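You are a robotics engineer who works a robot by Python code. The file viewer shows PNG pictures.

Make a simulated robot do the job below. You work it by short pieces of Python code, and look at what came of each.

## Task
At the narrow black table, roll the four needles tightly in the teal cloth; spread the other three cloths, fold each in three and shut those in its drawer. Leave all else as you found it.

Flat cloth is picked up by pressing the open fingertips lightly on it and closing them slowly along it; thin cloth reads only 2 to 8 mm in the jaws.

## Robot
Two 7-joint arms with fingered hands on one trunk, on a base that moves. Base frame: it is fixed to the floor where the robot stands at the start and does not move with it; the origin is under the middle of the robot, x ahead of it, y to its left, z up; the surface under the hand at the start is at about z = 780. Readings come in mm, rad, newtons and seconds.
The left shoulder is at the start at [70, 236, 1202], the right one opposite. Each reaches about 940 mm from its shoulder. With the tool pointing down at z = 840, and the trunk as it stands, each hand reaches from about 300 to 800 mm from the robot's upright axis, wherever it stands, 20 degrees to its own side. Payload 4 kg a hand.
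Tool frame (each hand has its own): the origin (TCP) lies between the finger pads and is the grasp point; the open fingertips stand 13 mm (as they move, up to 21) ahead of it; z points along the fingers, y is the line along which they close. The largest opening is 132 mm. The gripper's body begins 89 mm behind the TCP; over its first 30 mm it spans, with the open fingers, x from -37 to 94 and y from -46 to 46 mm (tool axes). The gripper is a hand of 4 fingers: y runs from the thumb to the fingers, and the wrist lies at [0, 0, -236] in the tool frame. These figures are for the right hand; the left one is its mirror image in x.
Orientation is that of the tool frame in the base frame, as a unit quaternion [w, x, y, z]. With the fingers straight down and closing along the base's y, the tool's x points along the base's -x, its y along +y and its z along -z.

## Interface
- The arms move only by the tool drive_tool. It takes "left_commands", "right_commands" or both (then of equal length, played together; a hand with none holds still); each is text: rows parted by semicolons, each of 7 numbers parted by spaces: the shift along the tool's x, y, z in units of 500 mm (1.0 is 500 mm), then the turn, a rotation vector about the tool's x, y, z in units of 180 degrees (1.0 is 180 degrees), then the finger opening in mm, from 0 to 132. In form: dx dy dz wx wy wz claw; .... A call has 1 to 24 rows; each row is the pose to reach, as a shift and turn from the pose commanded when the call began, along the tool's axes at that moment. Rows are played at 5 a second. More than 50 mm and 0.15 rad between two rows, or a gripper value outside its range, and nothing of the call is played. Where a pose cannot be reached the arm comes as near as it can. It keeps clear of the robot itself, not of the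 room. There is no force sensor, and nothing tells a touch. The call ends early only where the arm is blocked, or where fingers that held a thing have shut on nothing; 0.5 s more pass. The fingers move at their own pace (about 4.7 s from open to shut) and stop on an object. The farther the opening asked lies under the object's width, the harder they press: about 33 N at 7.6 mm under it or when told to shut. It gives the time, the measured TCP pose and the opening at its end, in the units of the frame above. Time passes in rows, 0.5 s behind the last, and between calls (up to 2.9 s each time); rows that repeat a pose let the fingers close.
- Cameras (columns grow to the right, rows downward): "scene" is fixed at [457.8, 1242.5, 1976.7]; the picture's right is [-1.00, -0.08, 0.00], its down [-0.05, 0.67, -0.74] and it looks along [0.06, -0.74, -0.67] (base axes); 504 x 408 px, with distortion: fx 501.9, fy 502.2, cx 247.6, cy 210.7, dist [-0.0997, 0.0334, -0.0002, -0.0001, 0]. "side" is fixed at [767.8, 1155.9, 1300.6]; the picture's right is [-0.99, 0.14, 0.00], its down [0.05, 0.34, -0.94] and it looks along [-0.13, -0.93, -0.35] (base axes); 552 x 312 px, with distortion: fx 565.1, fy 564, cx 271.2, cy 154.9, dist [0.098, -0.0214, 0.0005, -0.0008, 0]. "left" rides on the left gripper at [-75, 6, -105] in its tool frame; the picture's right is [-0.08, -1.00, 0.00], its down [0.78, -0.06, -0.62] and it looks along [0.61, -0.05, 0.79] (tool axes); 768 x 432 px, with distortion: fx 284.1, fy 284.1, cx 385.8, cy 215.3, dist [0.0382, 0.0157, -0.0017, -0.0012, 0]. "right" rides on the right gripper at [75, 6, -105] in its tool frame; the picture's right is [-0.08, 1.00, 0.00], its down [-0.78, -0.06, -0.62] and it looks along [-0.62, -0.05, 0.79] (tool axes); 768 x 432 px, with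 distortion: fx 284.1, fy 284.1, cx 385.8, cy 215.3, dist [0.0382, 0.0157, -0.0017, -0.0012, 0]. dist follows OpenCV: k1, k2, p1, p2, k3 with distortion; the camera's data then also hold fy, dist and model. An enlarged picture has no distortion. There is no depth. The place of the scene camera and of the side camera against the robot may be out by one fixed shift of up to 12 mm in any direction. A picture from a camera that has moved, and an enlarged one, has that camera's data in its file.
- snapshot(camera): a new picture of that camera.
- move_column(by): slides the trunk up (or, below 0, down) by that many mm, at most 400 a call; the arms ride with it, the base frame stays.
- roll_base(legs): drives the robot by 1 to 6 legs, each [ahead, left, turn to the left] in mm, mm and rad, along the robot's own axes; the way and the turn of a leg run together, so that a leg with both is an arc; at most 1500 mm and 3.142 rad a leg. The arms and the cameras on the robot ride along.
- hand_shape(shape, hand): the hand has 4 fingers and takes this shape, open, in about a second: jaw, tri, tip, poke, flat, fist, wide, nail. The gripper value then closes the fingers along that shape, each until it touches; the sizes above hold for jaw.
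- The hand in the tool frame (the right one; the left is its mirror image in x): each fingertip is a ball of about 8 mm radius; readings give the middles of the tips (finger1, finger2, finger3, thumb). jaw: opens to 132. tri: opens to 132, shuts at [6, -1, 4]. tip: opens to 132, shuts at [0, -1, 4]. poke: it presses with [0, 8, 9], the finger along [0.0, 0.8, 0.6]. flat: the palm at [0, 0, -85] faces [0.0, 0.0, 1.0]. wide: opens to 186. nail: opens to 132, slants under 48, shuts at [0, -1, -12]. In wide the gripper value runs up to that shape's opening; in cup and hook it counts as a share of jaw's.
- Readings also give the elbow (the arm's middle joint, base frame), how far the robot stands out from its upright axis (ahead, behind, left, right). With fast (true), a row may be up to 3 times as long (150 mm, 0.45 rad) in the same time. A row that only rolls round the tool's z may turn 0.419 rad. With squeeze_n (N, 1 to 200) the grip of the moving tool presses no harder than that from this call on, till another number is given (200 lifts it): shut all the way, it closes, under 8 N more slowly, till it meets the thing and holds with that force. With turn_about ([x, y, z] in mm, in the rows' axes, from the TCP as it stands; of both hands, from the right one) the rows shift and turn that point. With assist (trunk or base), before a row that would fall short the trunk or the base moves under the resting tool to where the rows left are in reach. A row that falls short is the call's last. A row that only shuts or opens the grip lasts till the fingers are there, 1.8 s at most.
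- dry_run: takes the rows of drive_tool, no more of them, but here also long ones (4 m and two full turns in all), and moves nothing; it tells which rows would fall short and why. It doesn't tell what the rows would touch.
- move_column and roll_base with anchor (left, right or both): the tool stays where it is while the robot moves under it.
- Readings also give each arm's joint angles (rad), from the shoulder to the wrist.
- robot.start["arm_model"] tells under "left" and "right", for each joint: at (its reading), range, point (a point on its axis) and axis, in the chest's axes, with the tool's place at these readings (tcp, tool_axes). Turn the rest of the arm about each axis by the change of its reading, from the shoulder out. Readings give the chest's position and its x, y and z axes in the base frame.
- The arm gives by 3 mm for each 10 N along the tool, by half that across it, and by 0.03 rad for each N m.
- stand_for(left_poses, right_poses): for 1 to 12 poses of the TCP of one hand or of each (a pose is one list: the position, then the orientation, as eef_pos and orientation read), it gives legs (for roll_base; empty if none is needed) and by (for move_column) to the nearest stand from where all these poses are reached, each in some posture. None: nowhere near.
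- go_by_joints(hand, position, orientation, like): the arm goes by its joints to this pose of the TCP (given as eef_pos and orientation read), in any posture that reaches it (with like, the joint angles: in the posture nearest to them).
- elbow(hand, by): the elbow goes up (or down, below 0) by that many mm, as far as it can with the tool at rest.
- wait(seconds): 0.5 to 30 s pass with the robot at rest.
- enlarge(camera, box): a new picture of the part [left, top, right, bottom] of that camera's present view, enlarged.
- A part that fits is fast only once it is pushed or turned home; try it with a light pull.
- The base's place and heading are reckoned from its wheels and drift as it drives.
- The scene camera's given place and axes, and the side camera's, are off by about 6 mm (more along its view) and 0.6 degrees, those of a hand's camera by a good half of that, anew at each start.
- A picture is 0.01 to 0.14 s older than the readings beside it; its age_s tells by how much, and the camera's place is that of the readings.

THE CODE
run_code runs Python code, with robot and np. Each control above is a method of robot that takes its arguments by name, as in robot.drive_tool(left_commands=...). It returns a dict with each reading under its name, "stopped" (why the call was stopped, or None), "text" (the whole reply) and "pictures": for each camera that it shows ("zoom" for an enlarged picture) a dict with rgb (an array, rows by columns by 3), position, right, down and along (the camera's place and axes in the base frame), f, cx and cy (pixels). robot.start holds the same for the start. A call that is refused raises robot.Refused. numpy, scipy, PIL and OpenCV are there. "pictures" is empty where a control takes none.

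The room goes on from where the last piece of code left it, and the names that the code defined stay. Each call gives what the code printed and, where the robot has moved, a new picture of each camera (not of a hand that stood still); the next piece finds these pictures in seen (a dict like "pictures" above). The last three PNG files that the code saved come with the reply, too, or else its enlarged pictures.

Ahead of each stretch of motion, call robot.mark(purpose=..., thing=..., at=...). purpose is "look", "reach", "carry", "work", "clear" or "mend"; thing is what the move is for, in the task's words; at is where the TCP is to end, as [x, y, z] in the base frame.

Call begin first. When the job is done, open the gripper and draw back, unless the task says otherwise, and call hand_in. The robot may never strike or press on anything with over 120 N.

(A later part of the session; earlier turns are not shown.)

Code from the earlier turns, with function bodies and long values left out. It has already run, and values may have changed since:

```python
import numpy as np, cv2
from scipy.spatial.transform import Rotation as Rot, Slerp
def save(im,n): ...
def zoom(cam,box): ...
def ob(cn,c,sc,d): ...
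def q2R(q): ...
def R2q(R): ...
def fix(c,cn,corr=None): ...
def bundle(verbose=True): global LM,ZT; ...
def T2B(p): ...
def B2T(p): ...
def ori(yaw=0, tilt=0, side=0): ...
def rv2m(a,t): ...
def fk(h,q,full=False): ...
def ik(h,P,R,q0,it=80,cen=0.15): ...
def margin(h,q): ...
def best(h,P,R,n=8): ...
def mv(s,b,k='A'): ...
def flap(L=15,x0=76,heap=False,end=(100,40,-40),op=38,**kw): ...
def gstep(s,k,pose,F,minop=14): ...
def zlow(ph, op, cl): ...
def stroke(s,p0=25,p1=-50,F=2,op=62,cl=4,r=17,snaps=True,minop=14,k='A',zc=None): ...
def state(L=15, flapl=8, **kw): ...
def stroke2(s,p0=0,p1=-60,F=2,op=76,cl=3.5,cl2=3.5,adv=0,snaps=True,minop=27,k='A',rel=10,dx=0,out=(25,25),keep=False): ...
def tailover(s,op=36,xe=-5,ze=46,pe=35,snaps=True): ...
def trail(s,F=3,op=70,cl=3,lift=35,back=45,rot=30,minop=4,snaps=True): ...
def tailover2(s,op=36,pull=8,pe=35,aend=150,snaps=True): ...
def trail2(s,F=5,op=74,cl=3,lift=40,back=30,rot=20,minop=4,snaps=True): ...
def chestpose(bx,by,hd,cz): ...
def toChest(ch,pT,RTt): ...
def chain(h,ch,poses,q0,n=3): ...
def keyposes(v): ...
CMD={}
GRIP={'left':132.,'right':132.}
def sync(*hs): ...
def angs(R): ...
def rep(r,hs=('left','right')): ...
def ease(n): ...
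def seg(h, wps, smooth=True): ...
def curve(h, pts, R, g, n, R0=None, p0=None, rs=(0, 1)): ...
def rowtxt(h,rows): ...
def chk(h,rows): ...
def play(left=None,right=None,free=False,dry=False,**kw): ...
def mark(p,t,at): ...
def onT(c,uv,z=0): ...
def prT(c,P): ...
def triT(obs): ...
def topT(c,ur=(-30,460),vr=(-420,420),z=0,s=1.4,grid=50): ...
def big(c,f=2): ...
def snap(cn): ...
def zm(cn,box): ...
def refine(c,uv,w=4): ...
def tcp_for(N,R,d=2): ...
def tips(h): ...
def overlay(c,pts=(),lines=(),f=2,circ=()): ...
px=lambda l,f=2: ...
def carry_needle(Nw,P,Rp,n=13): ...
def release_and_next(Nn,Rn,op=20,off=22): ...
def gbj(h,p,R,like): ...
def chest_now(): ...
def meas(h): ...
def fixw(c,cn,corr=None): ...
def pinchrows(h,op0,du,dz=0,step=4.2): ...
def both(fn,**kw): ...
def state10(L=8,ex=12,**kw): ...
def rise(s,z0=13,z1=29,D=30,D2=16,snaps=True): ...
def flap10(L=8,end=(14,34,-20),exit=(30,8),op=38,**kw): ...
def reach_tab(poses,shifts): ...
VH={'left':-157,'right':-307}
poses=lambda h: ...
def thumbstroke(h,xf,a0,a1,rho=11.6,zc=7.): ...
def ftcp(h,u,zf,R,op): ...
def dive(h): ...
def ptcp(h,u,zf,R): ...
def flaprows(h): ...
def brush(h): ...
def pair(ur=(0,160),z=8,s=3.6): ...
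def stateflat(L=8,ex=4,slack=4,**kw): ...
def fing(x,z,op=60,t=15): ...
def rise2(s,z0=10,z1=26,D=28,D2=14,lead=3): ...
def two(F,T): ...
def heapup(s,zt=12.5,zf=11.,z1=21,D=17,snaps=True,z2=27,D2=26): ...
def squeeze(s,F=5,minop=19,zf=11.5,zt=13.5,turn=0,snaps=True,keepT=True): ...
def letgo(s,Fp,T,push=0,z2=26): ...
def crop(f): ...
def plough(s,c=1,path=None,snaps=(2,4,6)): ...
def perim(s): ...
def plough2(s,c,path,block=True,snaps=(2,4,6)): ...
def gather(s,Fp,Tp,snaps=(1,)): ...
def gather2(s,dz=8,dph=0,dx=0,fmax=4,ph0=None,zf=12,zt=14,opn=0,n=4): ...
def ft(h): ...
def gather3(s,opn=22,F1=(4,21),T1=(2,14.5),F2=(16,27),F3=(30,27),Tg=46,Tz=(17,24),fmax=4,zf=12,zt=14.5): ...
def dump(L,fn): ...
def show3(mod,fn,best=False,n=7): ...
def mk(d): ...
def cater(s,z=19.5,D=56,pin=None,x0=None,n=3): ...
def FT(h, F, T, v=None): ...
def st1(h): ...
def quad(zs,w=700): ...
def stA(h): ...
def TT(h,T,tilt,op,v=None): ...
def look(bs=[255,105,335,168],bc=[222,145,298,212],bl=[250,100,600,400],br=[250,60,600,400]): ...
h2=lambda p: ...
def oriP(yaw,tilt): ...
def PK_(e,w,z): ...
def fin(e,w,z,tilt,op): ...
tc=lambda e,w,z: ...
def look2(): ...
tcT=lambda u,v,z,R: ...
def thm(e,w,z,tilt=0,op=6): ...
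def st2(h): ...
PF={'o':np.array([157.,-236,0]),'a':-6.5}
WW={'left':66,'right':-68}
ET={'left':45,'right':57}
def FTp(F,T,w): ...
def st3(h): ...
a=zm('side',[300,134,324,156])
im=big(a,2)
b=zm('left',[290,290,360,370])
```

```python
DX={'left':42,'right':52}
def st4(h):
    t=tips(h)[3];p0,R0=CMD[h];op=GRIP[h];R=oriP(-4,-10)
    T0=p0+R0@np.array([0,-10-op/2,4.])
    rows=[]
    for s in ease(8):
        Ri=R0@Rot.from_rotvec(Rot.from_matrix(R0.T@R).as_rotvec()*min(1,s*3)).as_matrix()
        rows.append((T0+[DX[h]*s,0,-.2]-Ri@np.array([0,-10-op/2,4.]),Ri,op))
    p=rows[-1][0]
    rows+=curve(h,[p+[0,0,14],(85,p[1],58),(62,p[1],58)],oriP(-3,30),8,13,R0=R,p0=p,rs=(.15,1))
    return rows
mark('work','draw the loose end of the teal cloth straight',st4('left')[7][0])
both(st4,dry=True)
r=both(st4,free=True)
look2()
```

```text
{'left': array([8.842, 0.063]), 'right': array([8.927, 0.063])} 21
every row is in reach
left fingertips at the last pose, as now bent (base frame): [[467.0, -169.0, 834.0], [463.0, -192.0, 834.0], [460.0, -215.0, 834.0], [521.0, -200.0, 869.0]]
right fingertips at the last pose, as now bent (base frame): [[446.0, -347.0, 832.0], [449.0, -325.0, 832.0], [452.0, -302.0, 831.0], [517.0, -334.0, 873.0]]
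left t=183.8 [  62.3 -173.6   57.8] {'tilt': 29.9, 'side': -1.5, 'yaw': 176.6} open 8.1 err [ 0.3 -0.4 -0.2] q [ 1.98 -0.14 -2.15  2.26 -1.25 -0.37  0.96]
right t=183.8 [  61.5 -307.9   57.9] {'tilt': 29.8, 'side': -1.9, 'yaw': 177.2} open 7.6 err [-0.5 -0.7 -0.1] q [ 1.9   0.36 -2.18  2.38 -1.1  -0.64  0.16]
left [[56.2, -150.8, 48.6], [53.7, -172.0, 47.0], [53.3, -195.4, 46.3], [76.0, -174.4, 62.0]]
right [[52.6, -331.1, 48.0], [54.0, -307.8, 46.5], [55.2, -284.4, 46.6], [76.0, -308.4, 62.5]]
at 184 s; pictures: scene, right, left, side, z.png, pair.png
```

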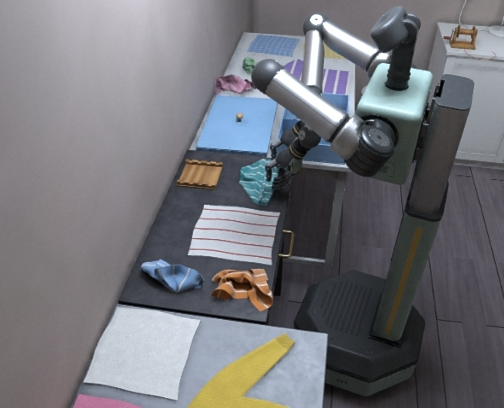

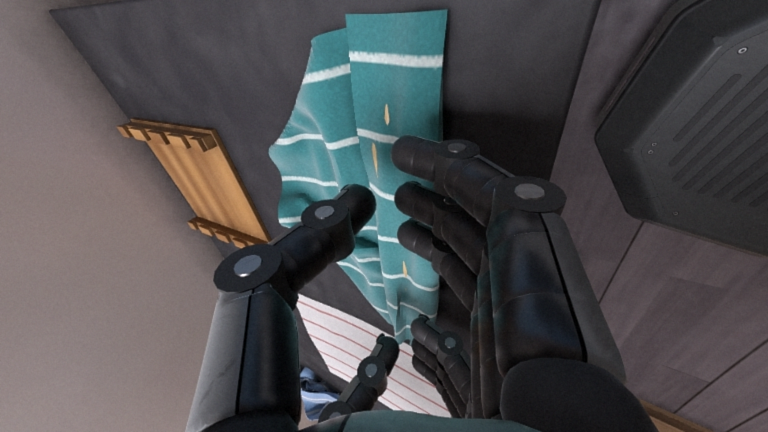

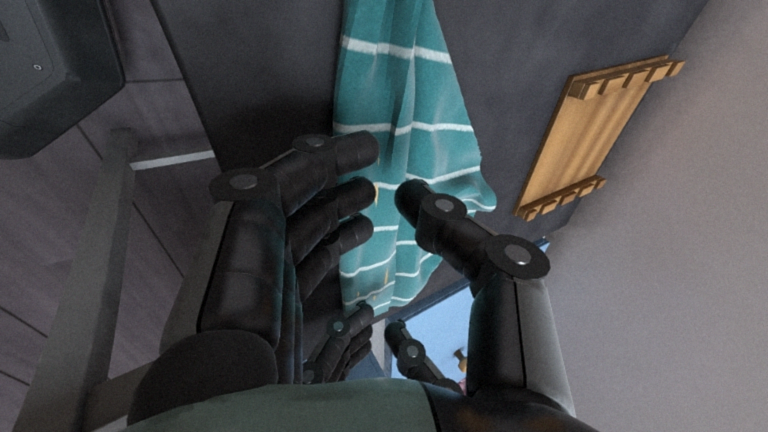

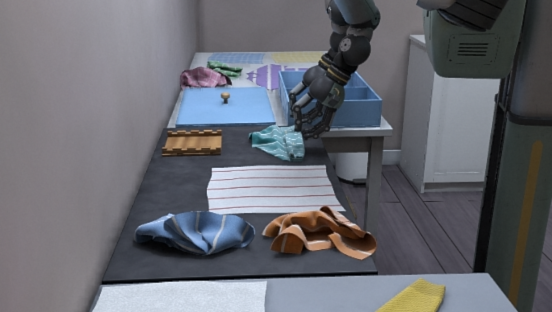

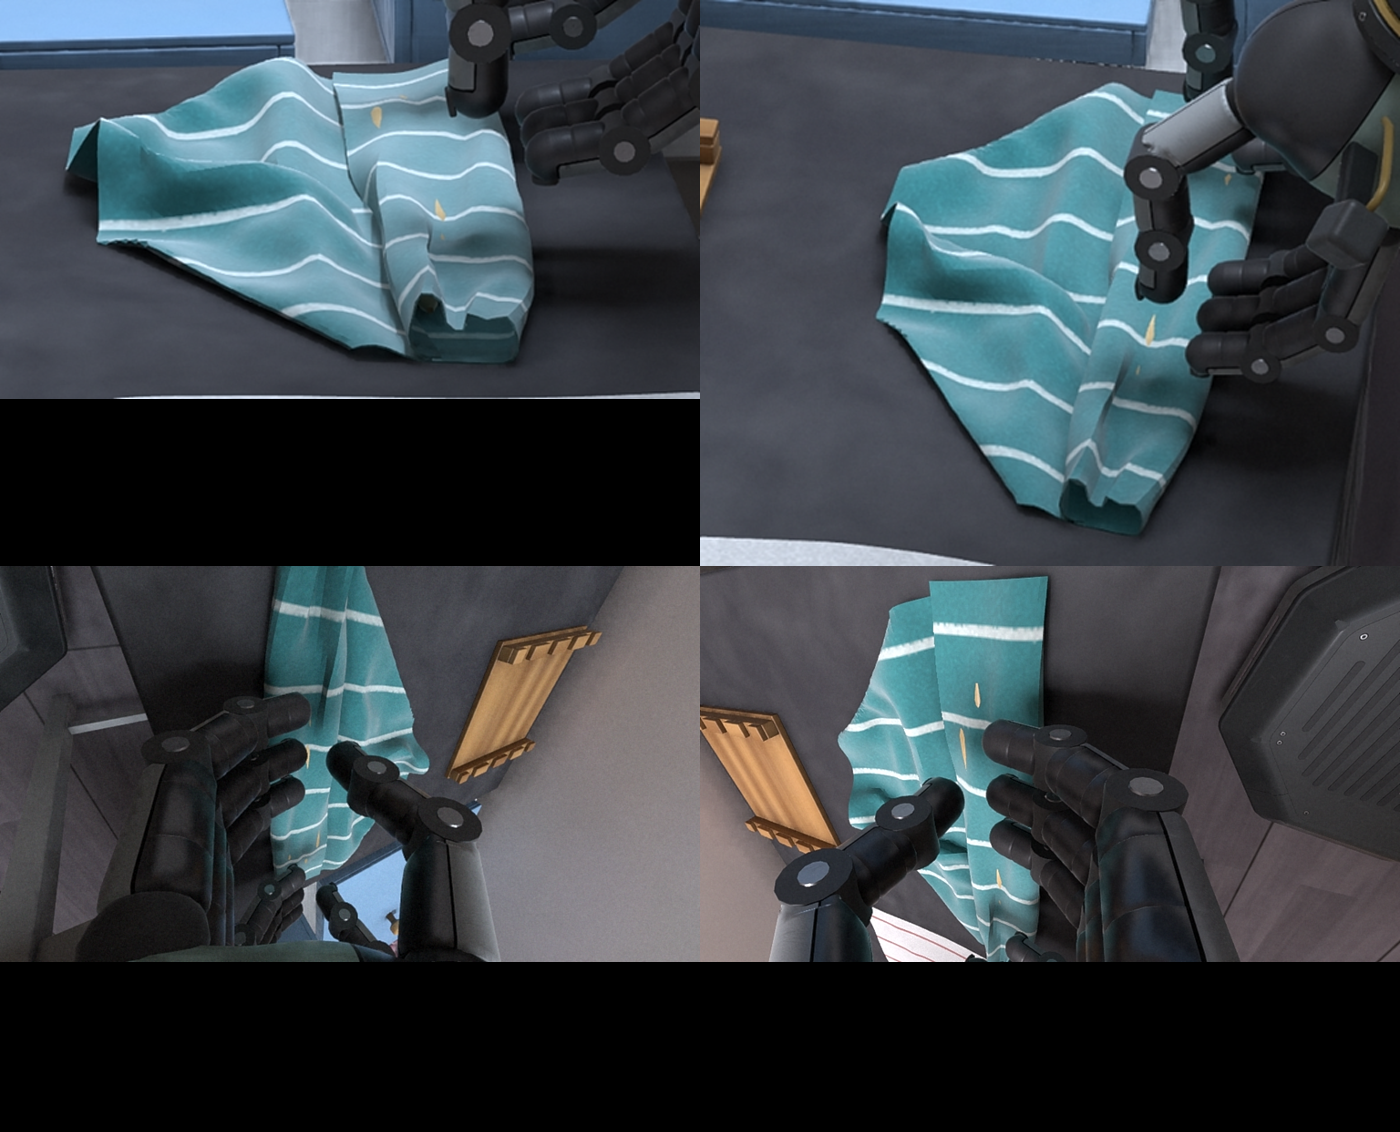

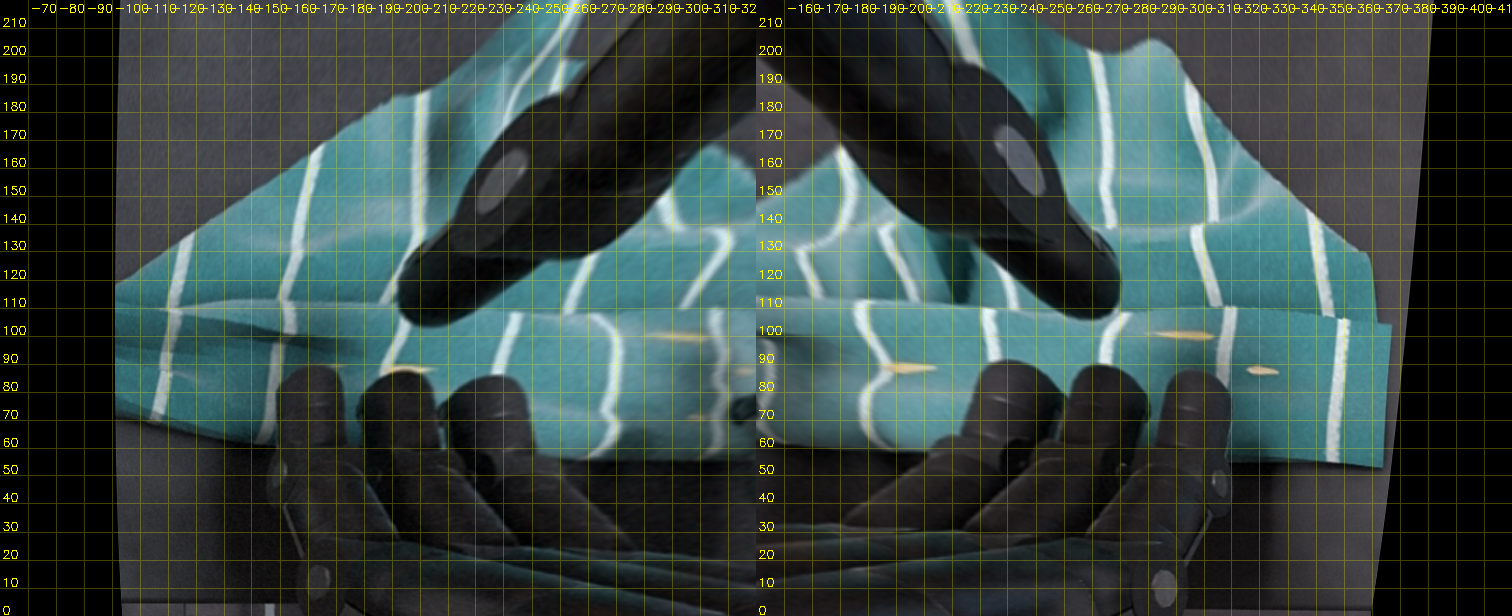

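```python
PF={'o':np.array([100.,-236,0]),'a':-2}
WW={'left':64,'right':-70}
def st5(h):
    p,R,op=fin(-29,WW[h],17.6,30,8)
    rows=curve(h,[p+[-2,0,12],p],R,op,6)
    return rows+[fin(e,WW[h],17.6,30,8) for e in(-26,-21,-15,-9,-3,3,9,13)]
mark('work','roll the needles in the teal cloth',st5('left')[-1][0])
r=both(st5)
def look2():
    for h in VH: print(h,tips(h).round(1).tolist())
    save(quad([zm('side',[235,118,320,166]),zm('scene',[215,150,292,209]),zm('left',[280,0,560,400]),zm('right',[240,0,540,400])]),'z.png')
    cr=snap('right');cl=snap('left')
    save(np.hstack([topT(cl,(20,260),(-330,-60),8,2.8,10),topT(cr,(20,260),(-420,-150),8,2.8,10)]),'pair.png')
look2()
```

```text
left t=186.8 [ 122.2 -173.5   27.7] {'tilt': 30.0, 'side': -1.3, 'yaw': 178.6} open 8.4 err [-0.9 -0.8 -0.2] q [ 1.91 -0.04 -2.26  2.11 -1.14 -0.44  0.73]
right t=186.8 [ 118.3 -306.6   28.4] {'tilt': 30.0, 'side': -1.1, 'yaw': 178.0} open 7.8 err [-0.1  0.1  0.5] q [ 1.8   0.39 -2.19  2.17 -0.96 -0.62 -0.12]
left [[115.5, -151.0, 18.2], [113.5, -172.3, 16.9], [113.3, -196.4, 17.7], [135.9, -173.9, 31.9]]
right [[109.8, -329.9, 18.4], [109.4, -305.6, 17.3], [111.5, -283.1, 17.9], [132.7, -306.9, 33.0]]
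at 187 s; pictures: scene, right, left, side, z.png, pair.png
```

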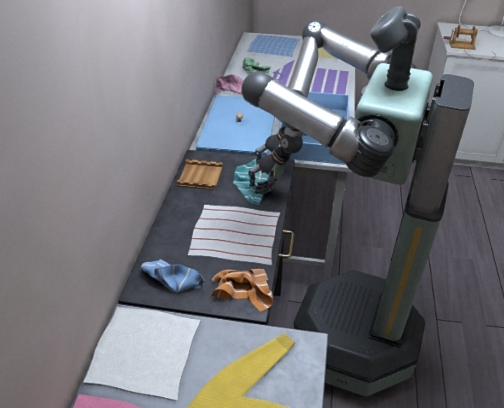

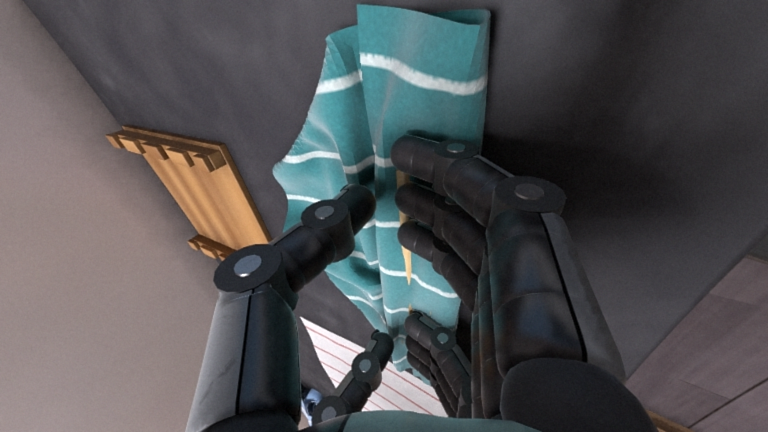

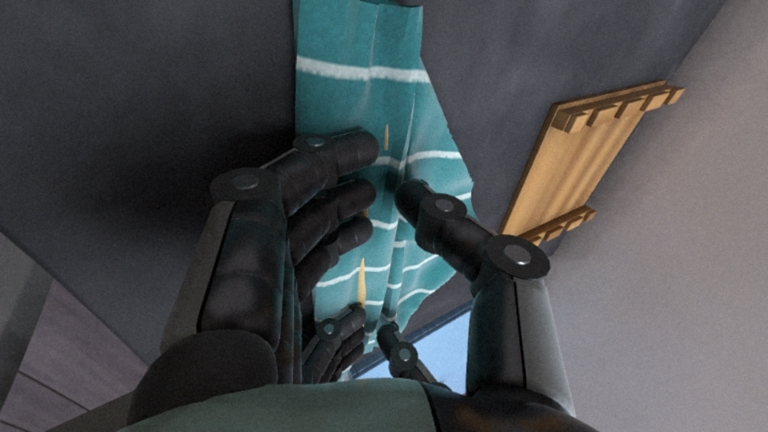

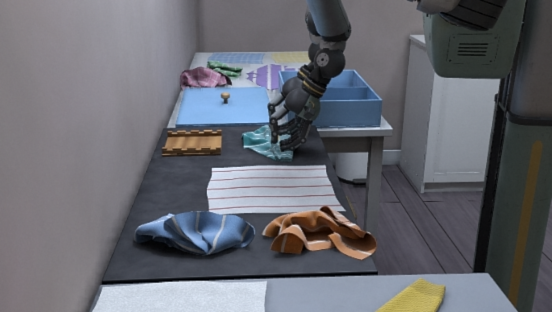

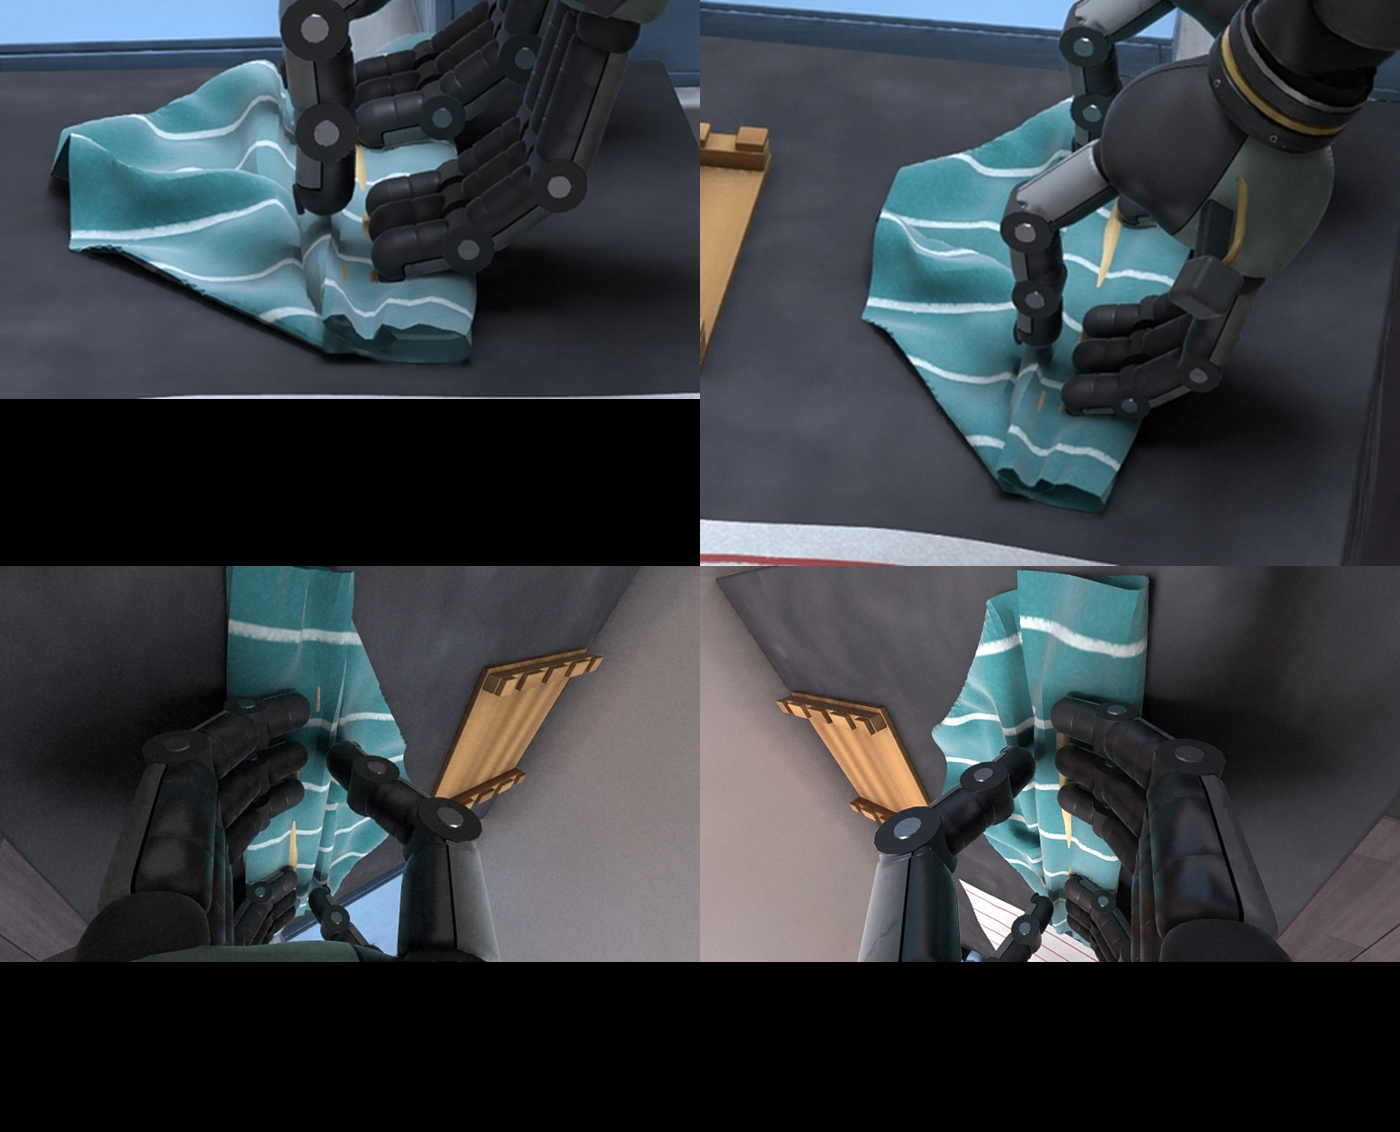

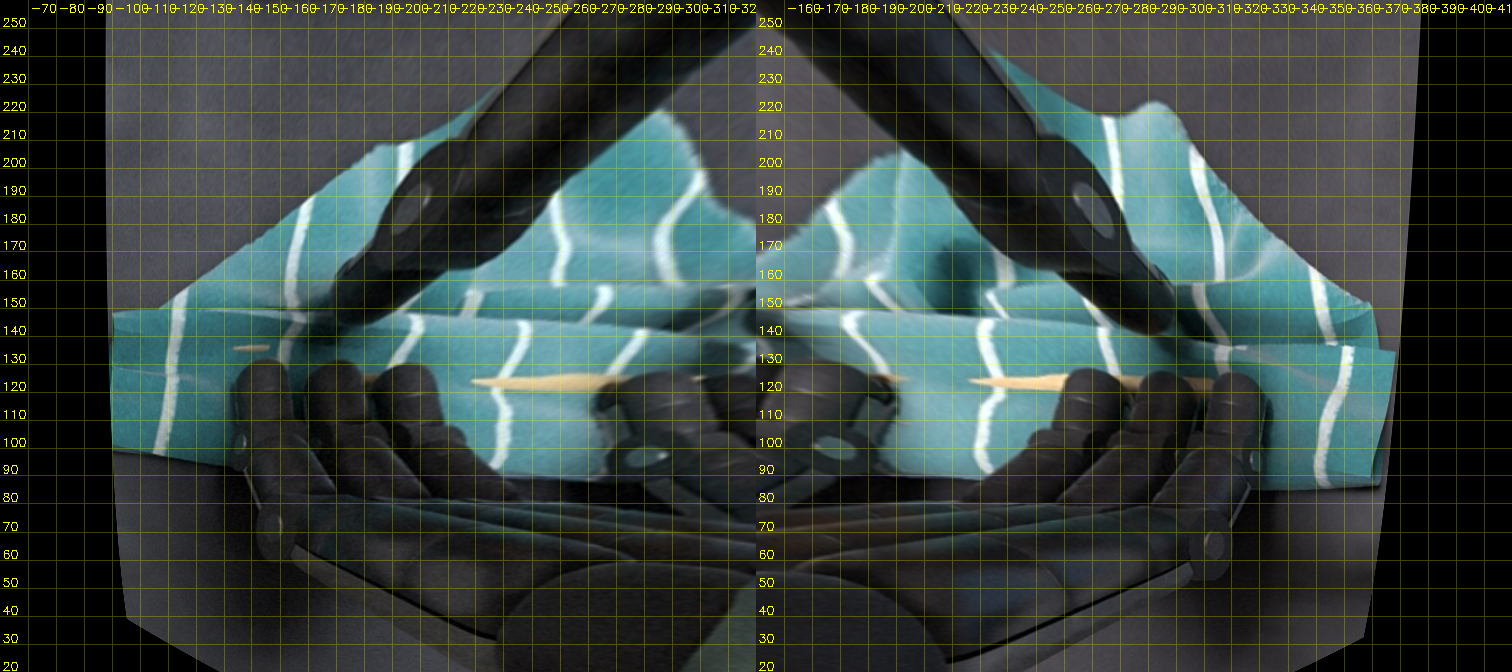

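```python
a=zm('side',[232,122,282,160]);b=zm('scene',[222,158,268,204])
save(big(a,2),'a.png');save(big(b,2),'b.png')
```

```text
at 187 s; pictures: a.png, b.png
```

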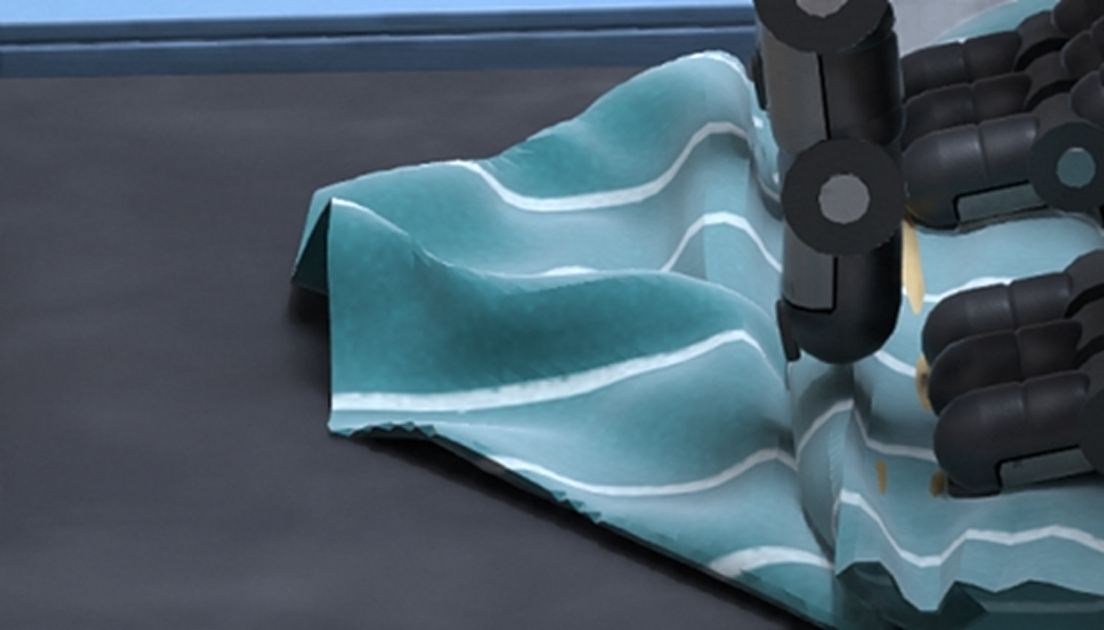

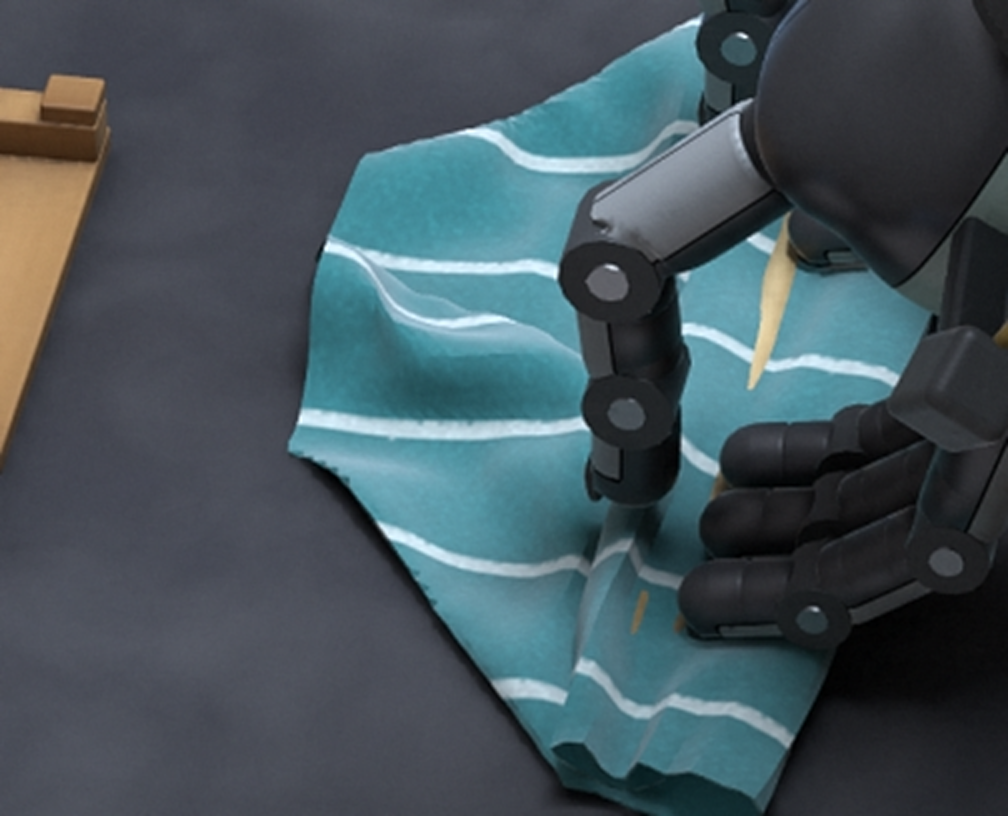

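```python
for n,pa,pb in(('apex',(333,201),(328,243)),('lfoot',(332,403),(301,417)),('lkink',(331,430),(290,450)),('rkink',(316,192),(362,156)),('saddle',(490,278),(410,318)),('earL end',(835,630),(562,788))):
    print(n,triT([(a,h2(pa)),(b,h2(pb))]))
```

```text
apex (array([ 213. , -245.3,   26.2]), [0.1, 0.1])
lfoot (array([ 213.8, -215.3,    2.1]), [0.2, 0.2])
lkink (array([ 214.1, -204.7,    1.4]), [0.2, 0.2])
rkink (array([ 215.5, -297.8,   10.4]), [0.0, 0.0])
saddle (array([ 190.2, -229.6,   19.1]), [2.4, 2.4])
earL end (array([ 139.2, -103.1,    4.1]), [1.4, 1.4])
at 187 s; pictures: none, as the robot has not moved
```

```python
vR=-245.
p,R,op=FT('right',(186,22.5),(236,15),vR);p0=CMD['right'][0]
Rr=curve('right',[p0+[2,0,22],(170,-275,66),p+[-2,-2,26],p],R,op,11,rs=(.1,.8))
for t in(231,226,221,217): Rr.append(FT('right',(186+(236-t)*.1,22),(t,15),vR))
p,R,_=FT('right',(189,21.5),(206,15.8),vR);Rr+=[(p+[2.5,0,0],R,5),(p,R,0),(p,R,0),(p,R,0)]
p0=CMD['left'][0]
L=curve('left',[p0+[0,2,20],(120,-140,66),(125,-105,70)],oriP(0,0),40,11,rs=(.1,1))
mark('reach','loose end of the teal cloth',p)
play(left=L,right=Rr,dry=True)
r=play(left=L,right=Rr)
Rr=curve('right',[(194,-243,45),(178,-241,66),(156,-240,78)],ori(180,-10),0,9)
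mark('work','wrap the loose end over the pack',Rr[-1][0])
r=play(right=Rr)
look2()
```

```text
{'left': array([12.006,  0.053]), 'right': array([22.119,  0.11 ])} 19
every row is in reach
left fingertips at the last pose, as now bent (base frame): [[547.0, -108.0, 862.0], [545.0, -131.0, 862.0], [544.0, -154.0, 862.0], [571.0, -133.0, 863.0]]
right fingertips at the last pose, as now bent (base frame): [[607.0, -299.0, 822.0], [609.0, -276.0, 822.0], [611.0, -254.0, 822.0], [633.0, -279.0, 813.0]]
left t=191.2 [ 124.2 -104.4   70.6] {'tilt': 0.1, 'side': -0.2, 'yaw': -179.9} open 39.4 err [-0.8  0.6  0.6] q [ 2.02  0.41 -2.21  2.04 -0.99  0.16  0.21]
right t=191.2 [ 201.7 -243.2   24. ] {'tilt': -20.1, 'side': -0.1, 'yaw': -179.8} open 0.0 err [3.4 1.8 0.8] q [ 1.66 -0.35 -2.55  0.66 -1.23  1.07 -0.83]
right t=194.2 [ 155.9 -239.7   76.7] {'tilt': -8.5, 'side': 0.3, 'yaw': -179.8} open 0.0 err [-0.1  0.3 -1.3] q [ 1.82  0.07 -2.    1.42 -1.26  0.44 -0.48]
left [[95.6, -82.2, 65.0], [96.8, -104.6, 65.8], [96.0, -128.3, 66.1], [154.6, -104.9, 66.5]]
right [[163.4, -261.8, 73.2], [145.5, -239.8, 70.6], [156.2, -216.3, 73.6], [163.2, -239.1, 70.9]]
at 194 s; pictures: scene, right, left, side, z.png, pair.png
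```

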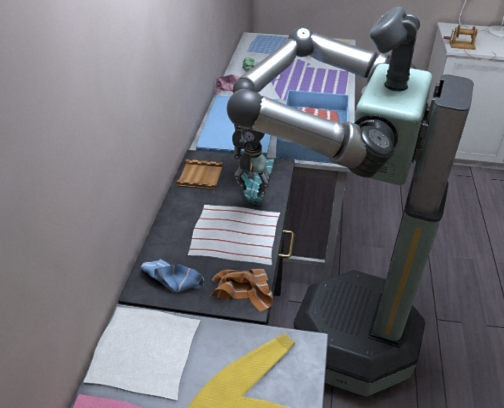

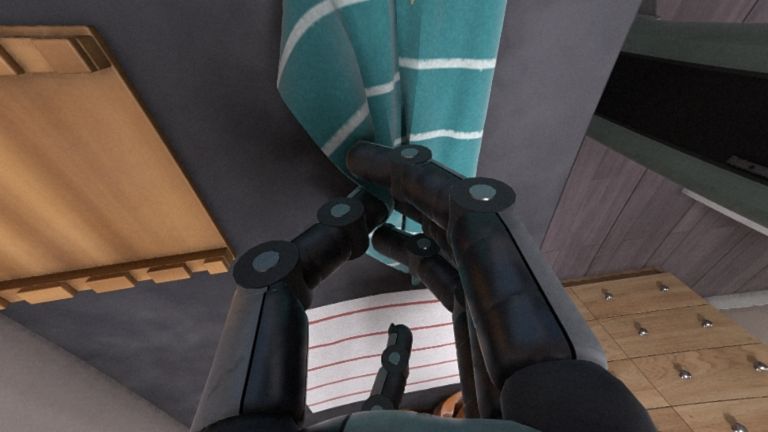

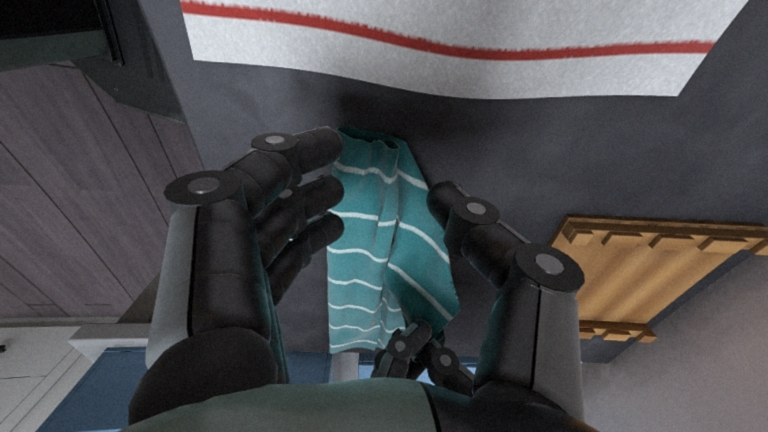

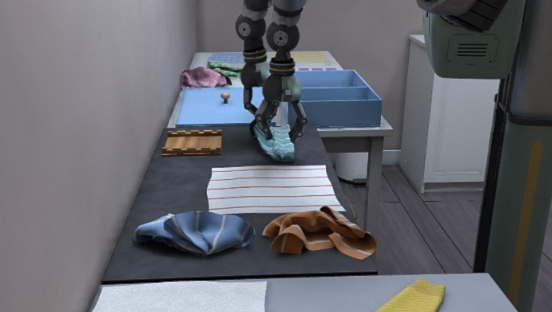

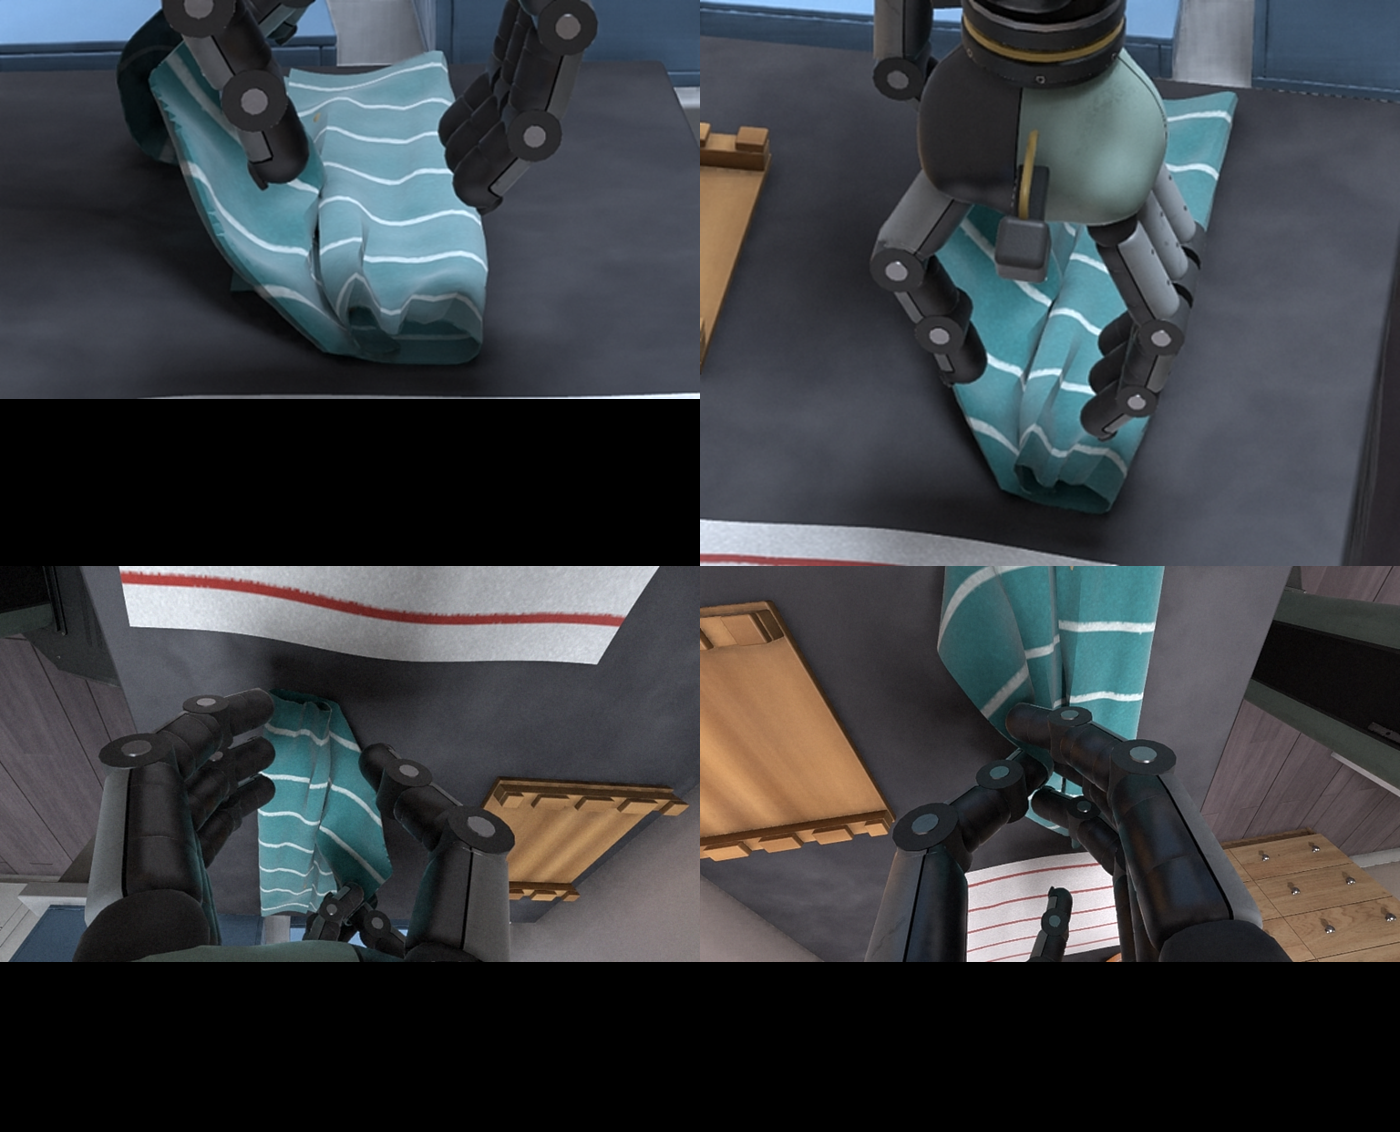

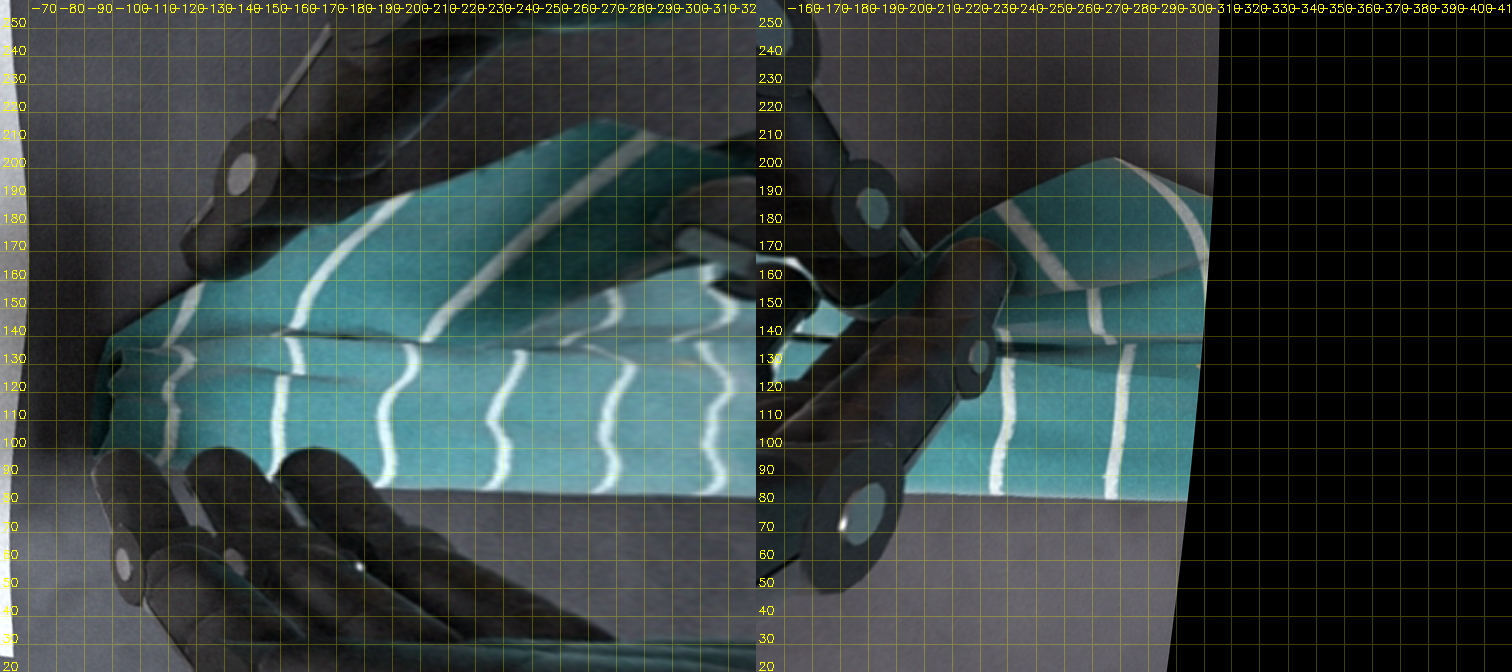

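```python
Rr=curve('right',[(135,-240,80),(108,-239,68),(86,-238,46)],ori(180,0),0,10)
mark('work','wrap the loose end over the pack',Rr[-1][0])
play(right=Rr,dry=True)
r=play(right=Rr)
def look2():
    for h in VH: print(h,tips(h).round(1).tolist())
    save(quad([zm('side',[250,118,330,166]),zm('scene',[225,150,292,209]),zm('left',[280,100,560,400]),zm('right',[240,0,540,400])]),'z.png')
    cr=snap('right');cl=snap('left')
    save(np.hstack([topT(cl,(20,220),(-330,-60),12,2.8,10),topT(cr,(20,220),(-420,-150),12,2.8,10)]),'pair.png')
look2()
```

```text
{'right': array([10.578,  0.017])} 10
every row is in reach
right fingertips at the last pose, as now bent (base frame): [[516.0, -285.0, 840.0], [503.0, -260.0, 833.0], [514.0, -238.0, 839.0], [518.0, -262.0, 838.0]]
right t=196.6 [  86.  -237.7   43.2] {'tilt': 1.5, 'side': 0.1, 'yaw': -179.9} open 0.0 err [-0.   0.3 -2.8] q [ 1.79  0.22 -1.98  1.88 -1.16  0.07 -0.17]
left [[95.6, -82.4, 65.1], [96.7, -104.8, 65.9], [95.9, -128.5, 66.2], [154.5, -105.1, 66.6]]
right [[93.9, -259.8, 41.1], [76.8, -237.8, 35.4], [86.8, -214.3, 40.2], [94.2, -237.2, 38.7]]
at 197 s; pictures: scene, right, side, z.png, pair.png
```

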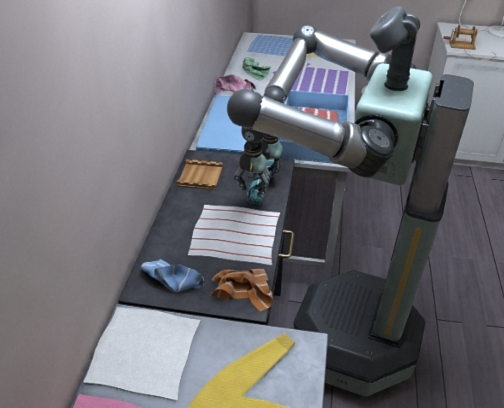

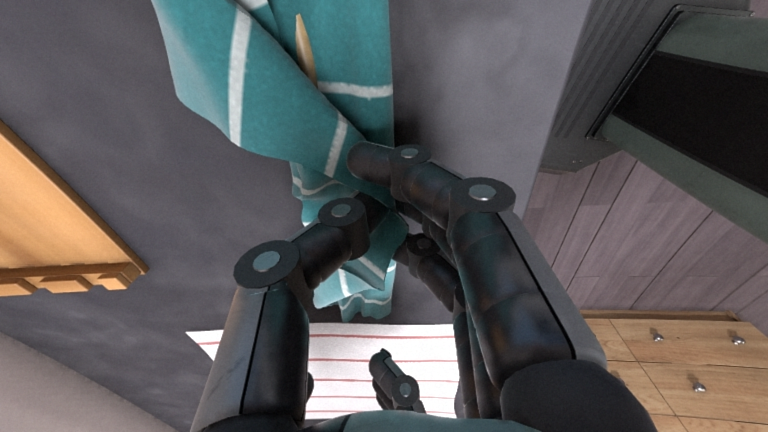

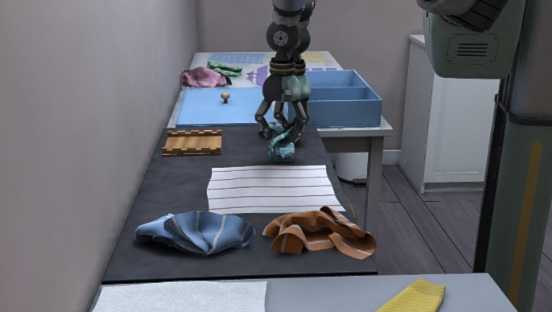

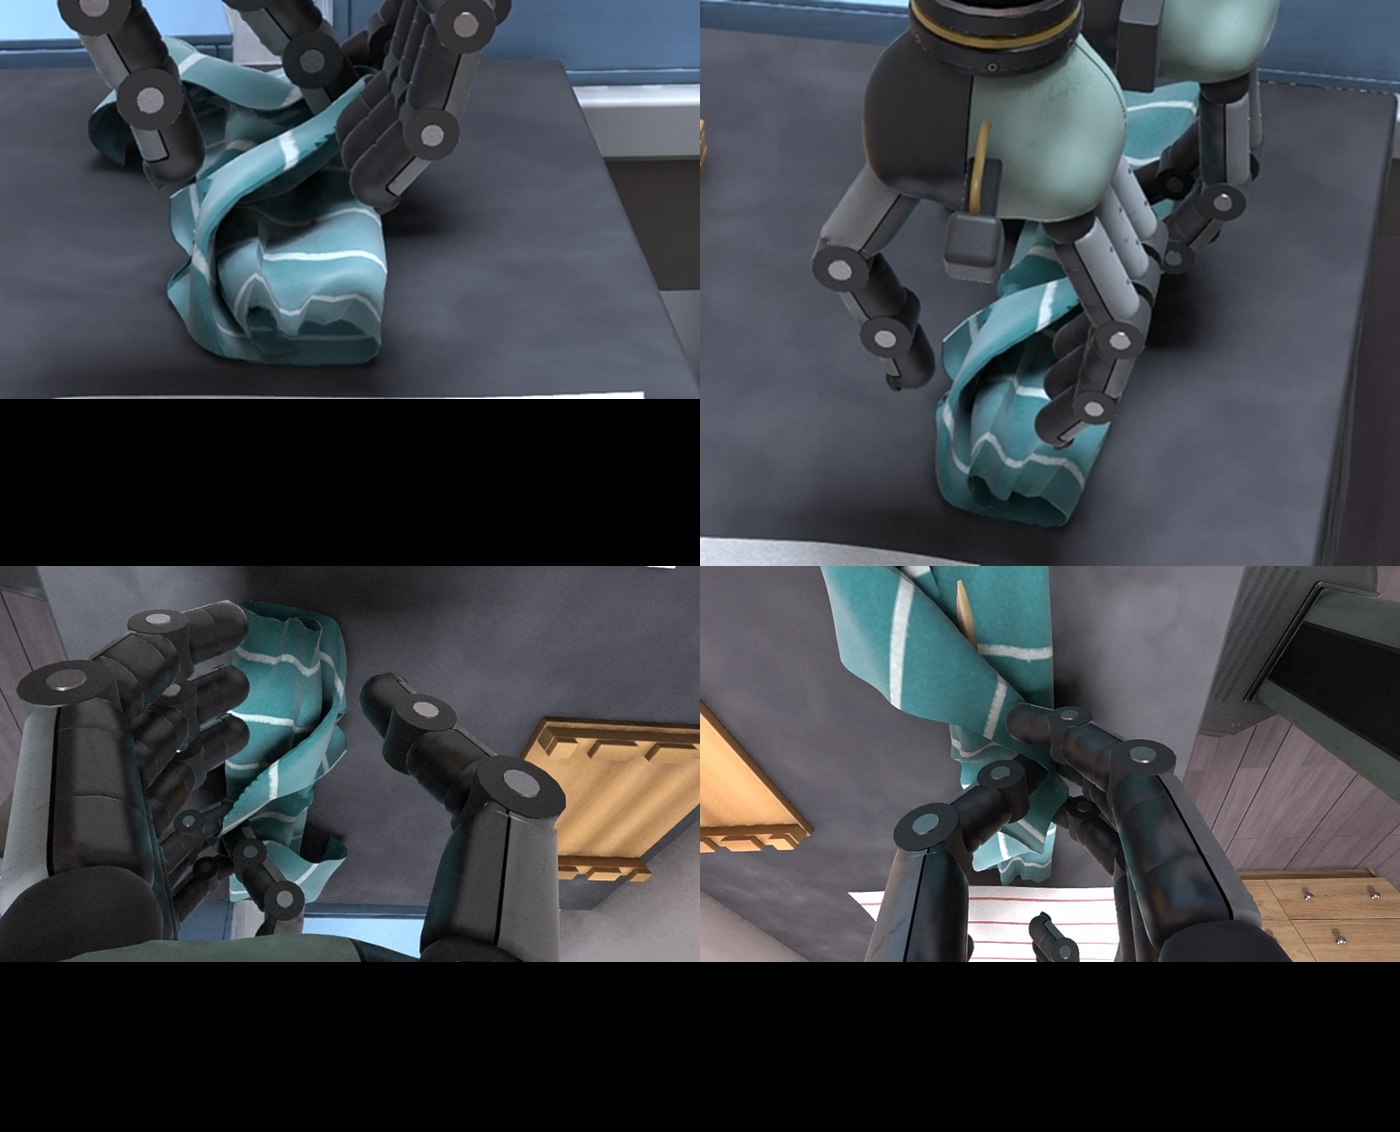

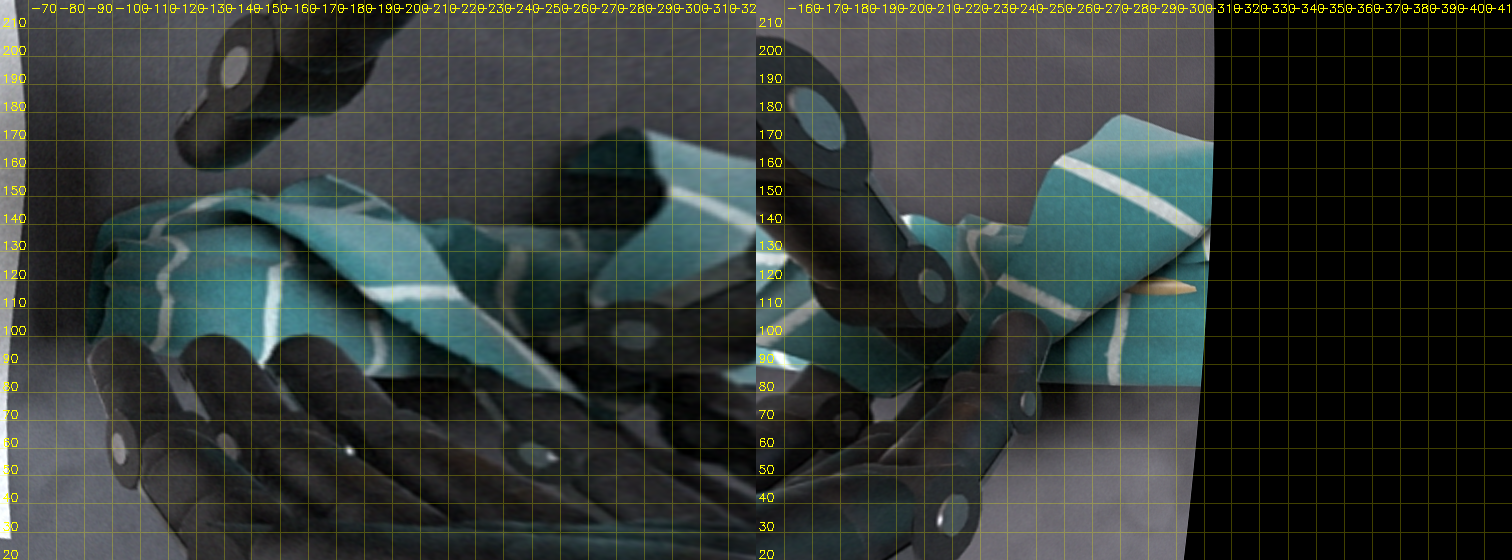

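```python
sync('right')
Rr=curve('right',[(76,-238,35),(68,-238,25)],ori(180,3),0,6)
mark('work','wrap the loose end over the pack',Rr[-1][0])
r=play(right=Rr)
a=zm('side',[256,118,306,166]);b=zm('scene',[236,160,282,209]);c=zm('left',[330,120,500,380])
save(big(a,2),'a.png');save(big(b,2),'b.png');save(quad([c,zm('right',[130,0,430,330])]),'c.png')
```

```text
right t=198.5 [  68.7 -237.9   24.5] {'tilt': 3.3, 'side': -0.1, 'yaw': -179.9} open 0.0 err [ 0.7  0.1 -0.5] q [ 1.76  0.23 -2.    1.95 -1.14 -0.03 -0.11]
at 199 s; pictures: scene, right, side, a.png, b.png, c.png
```

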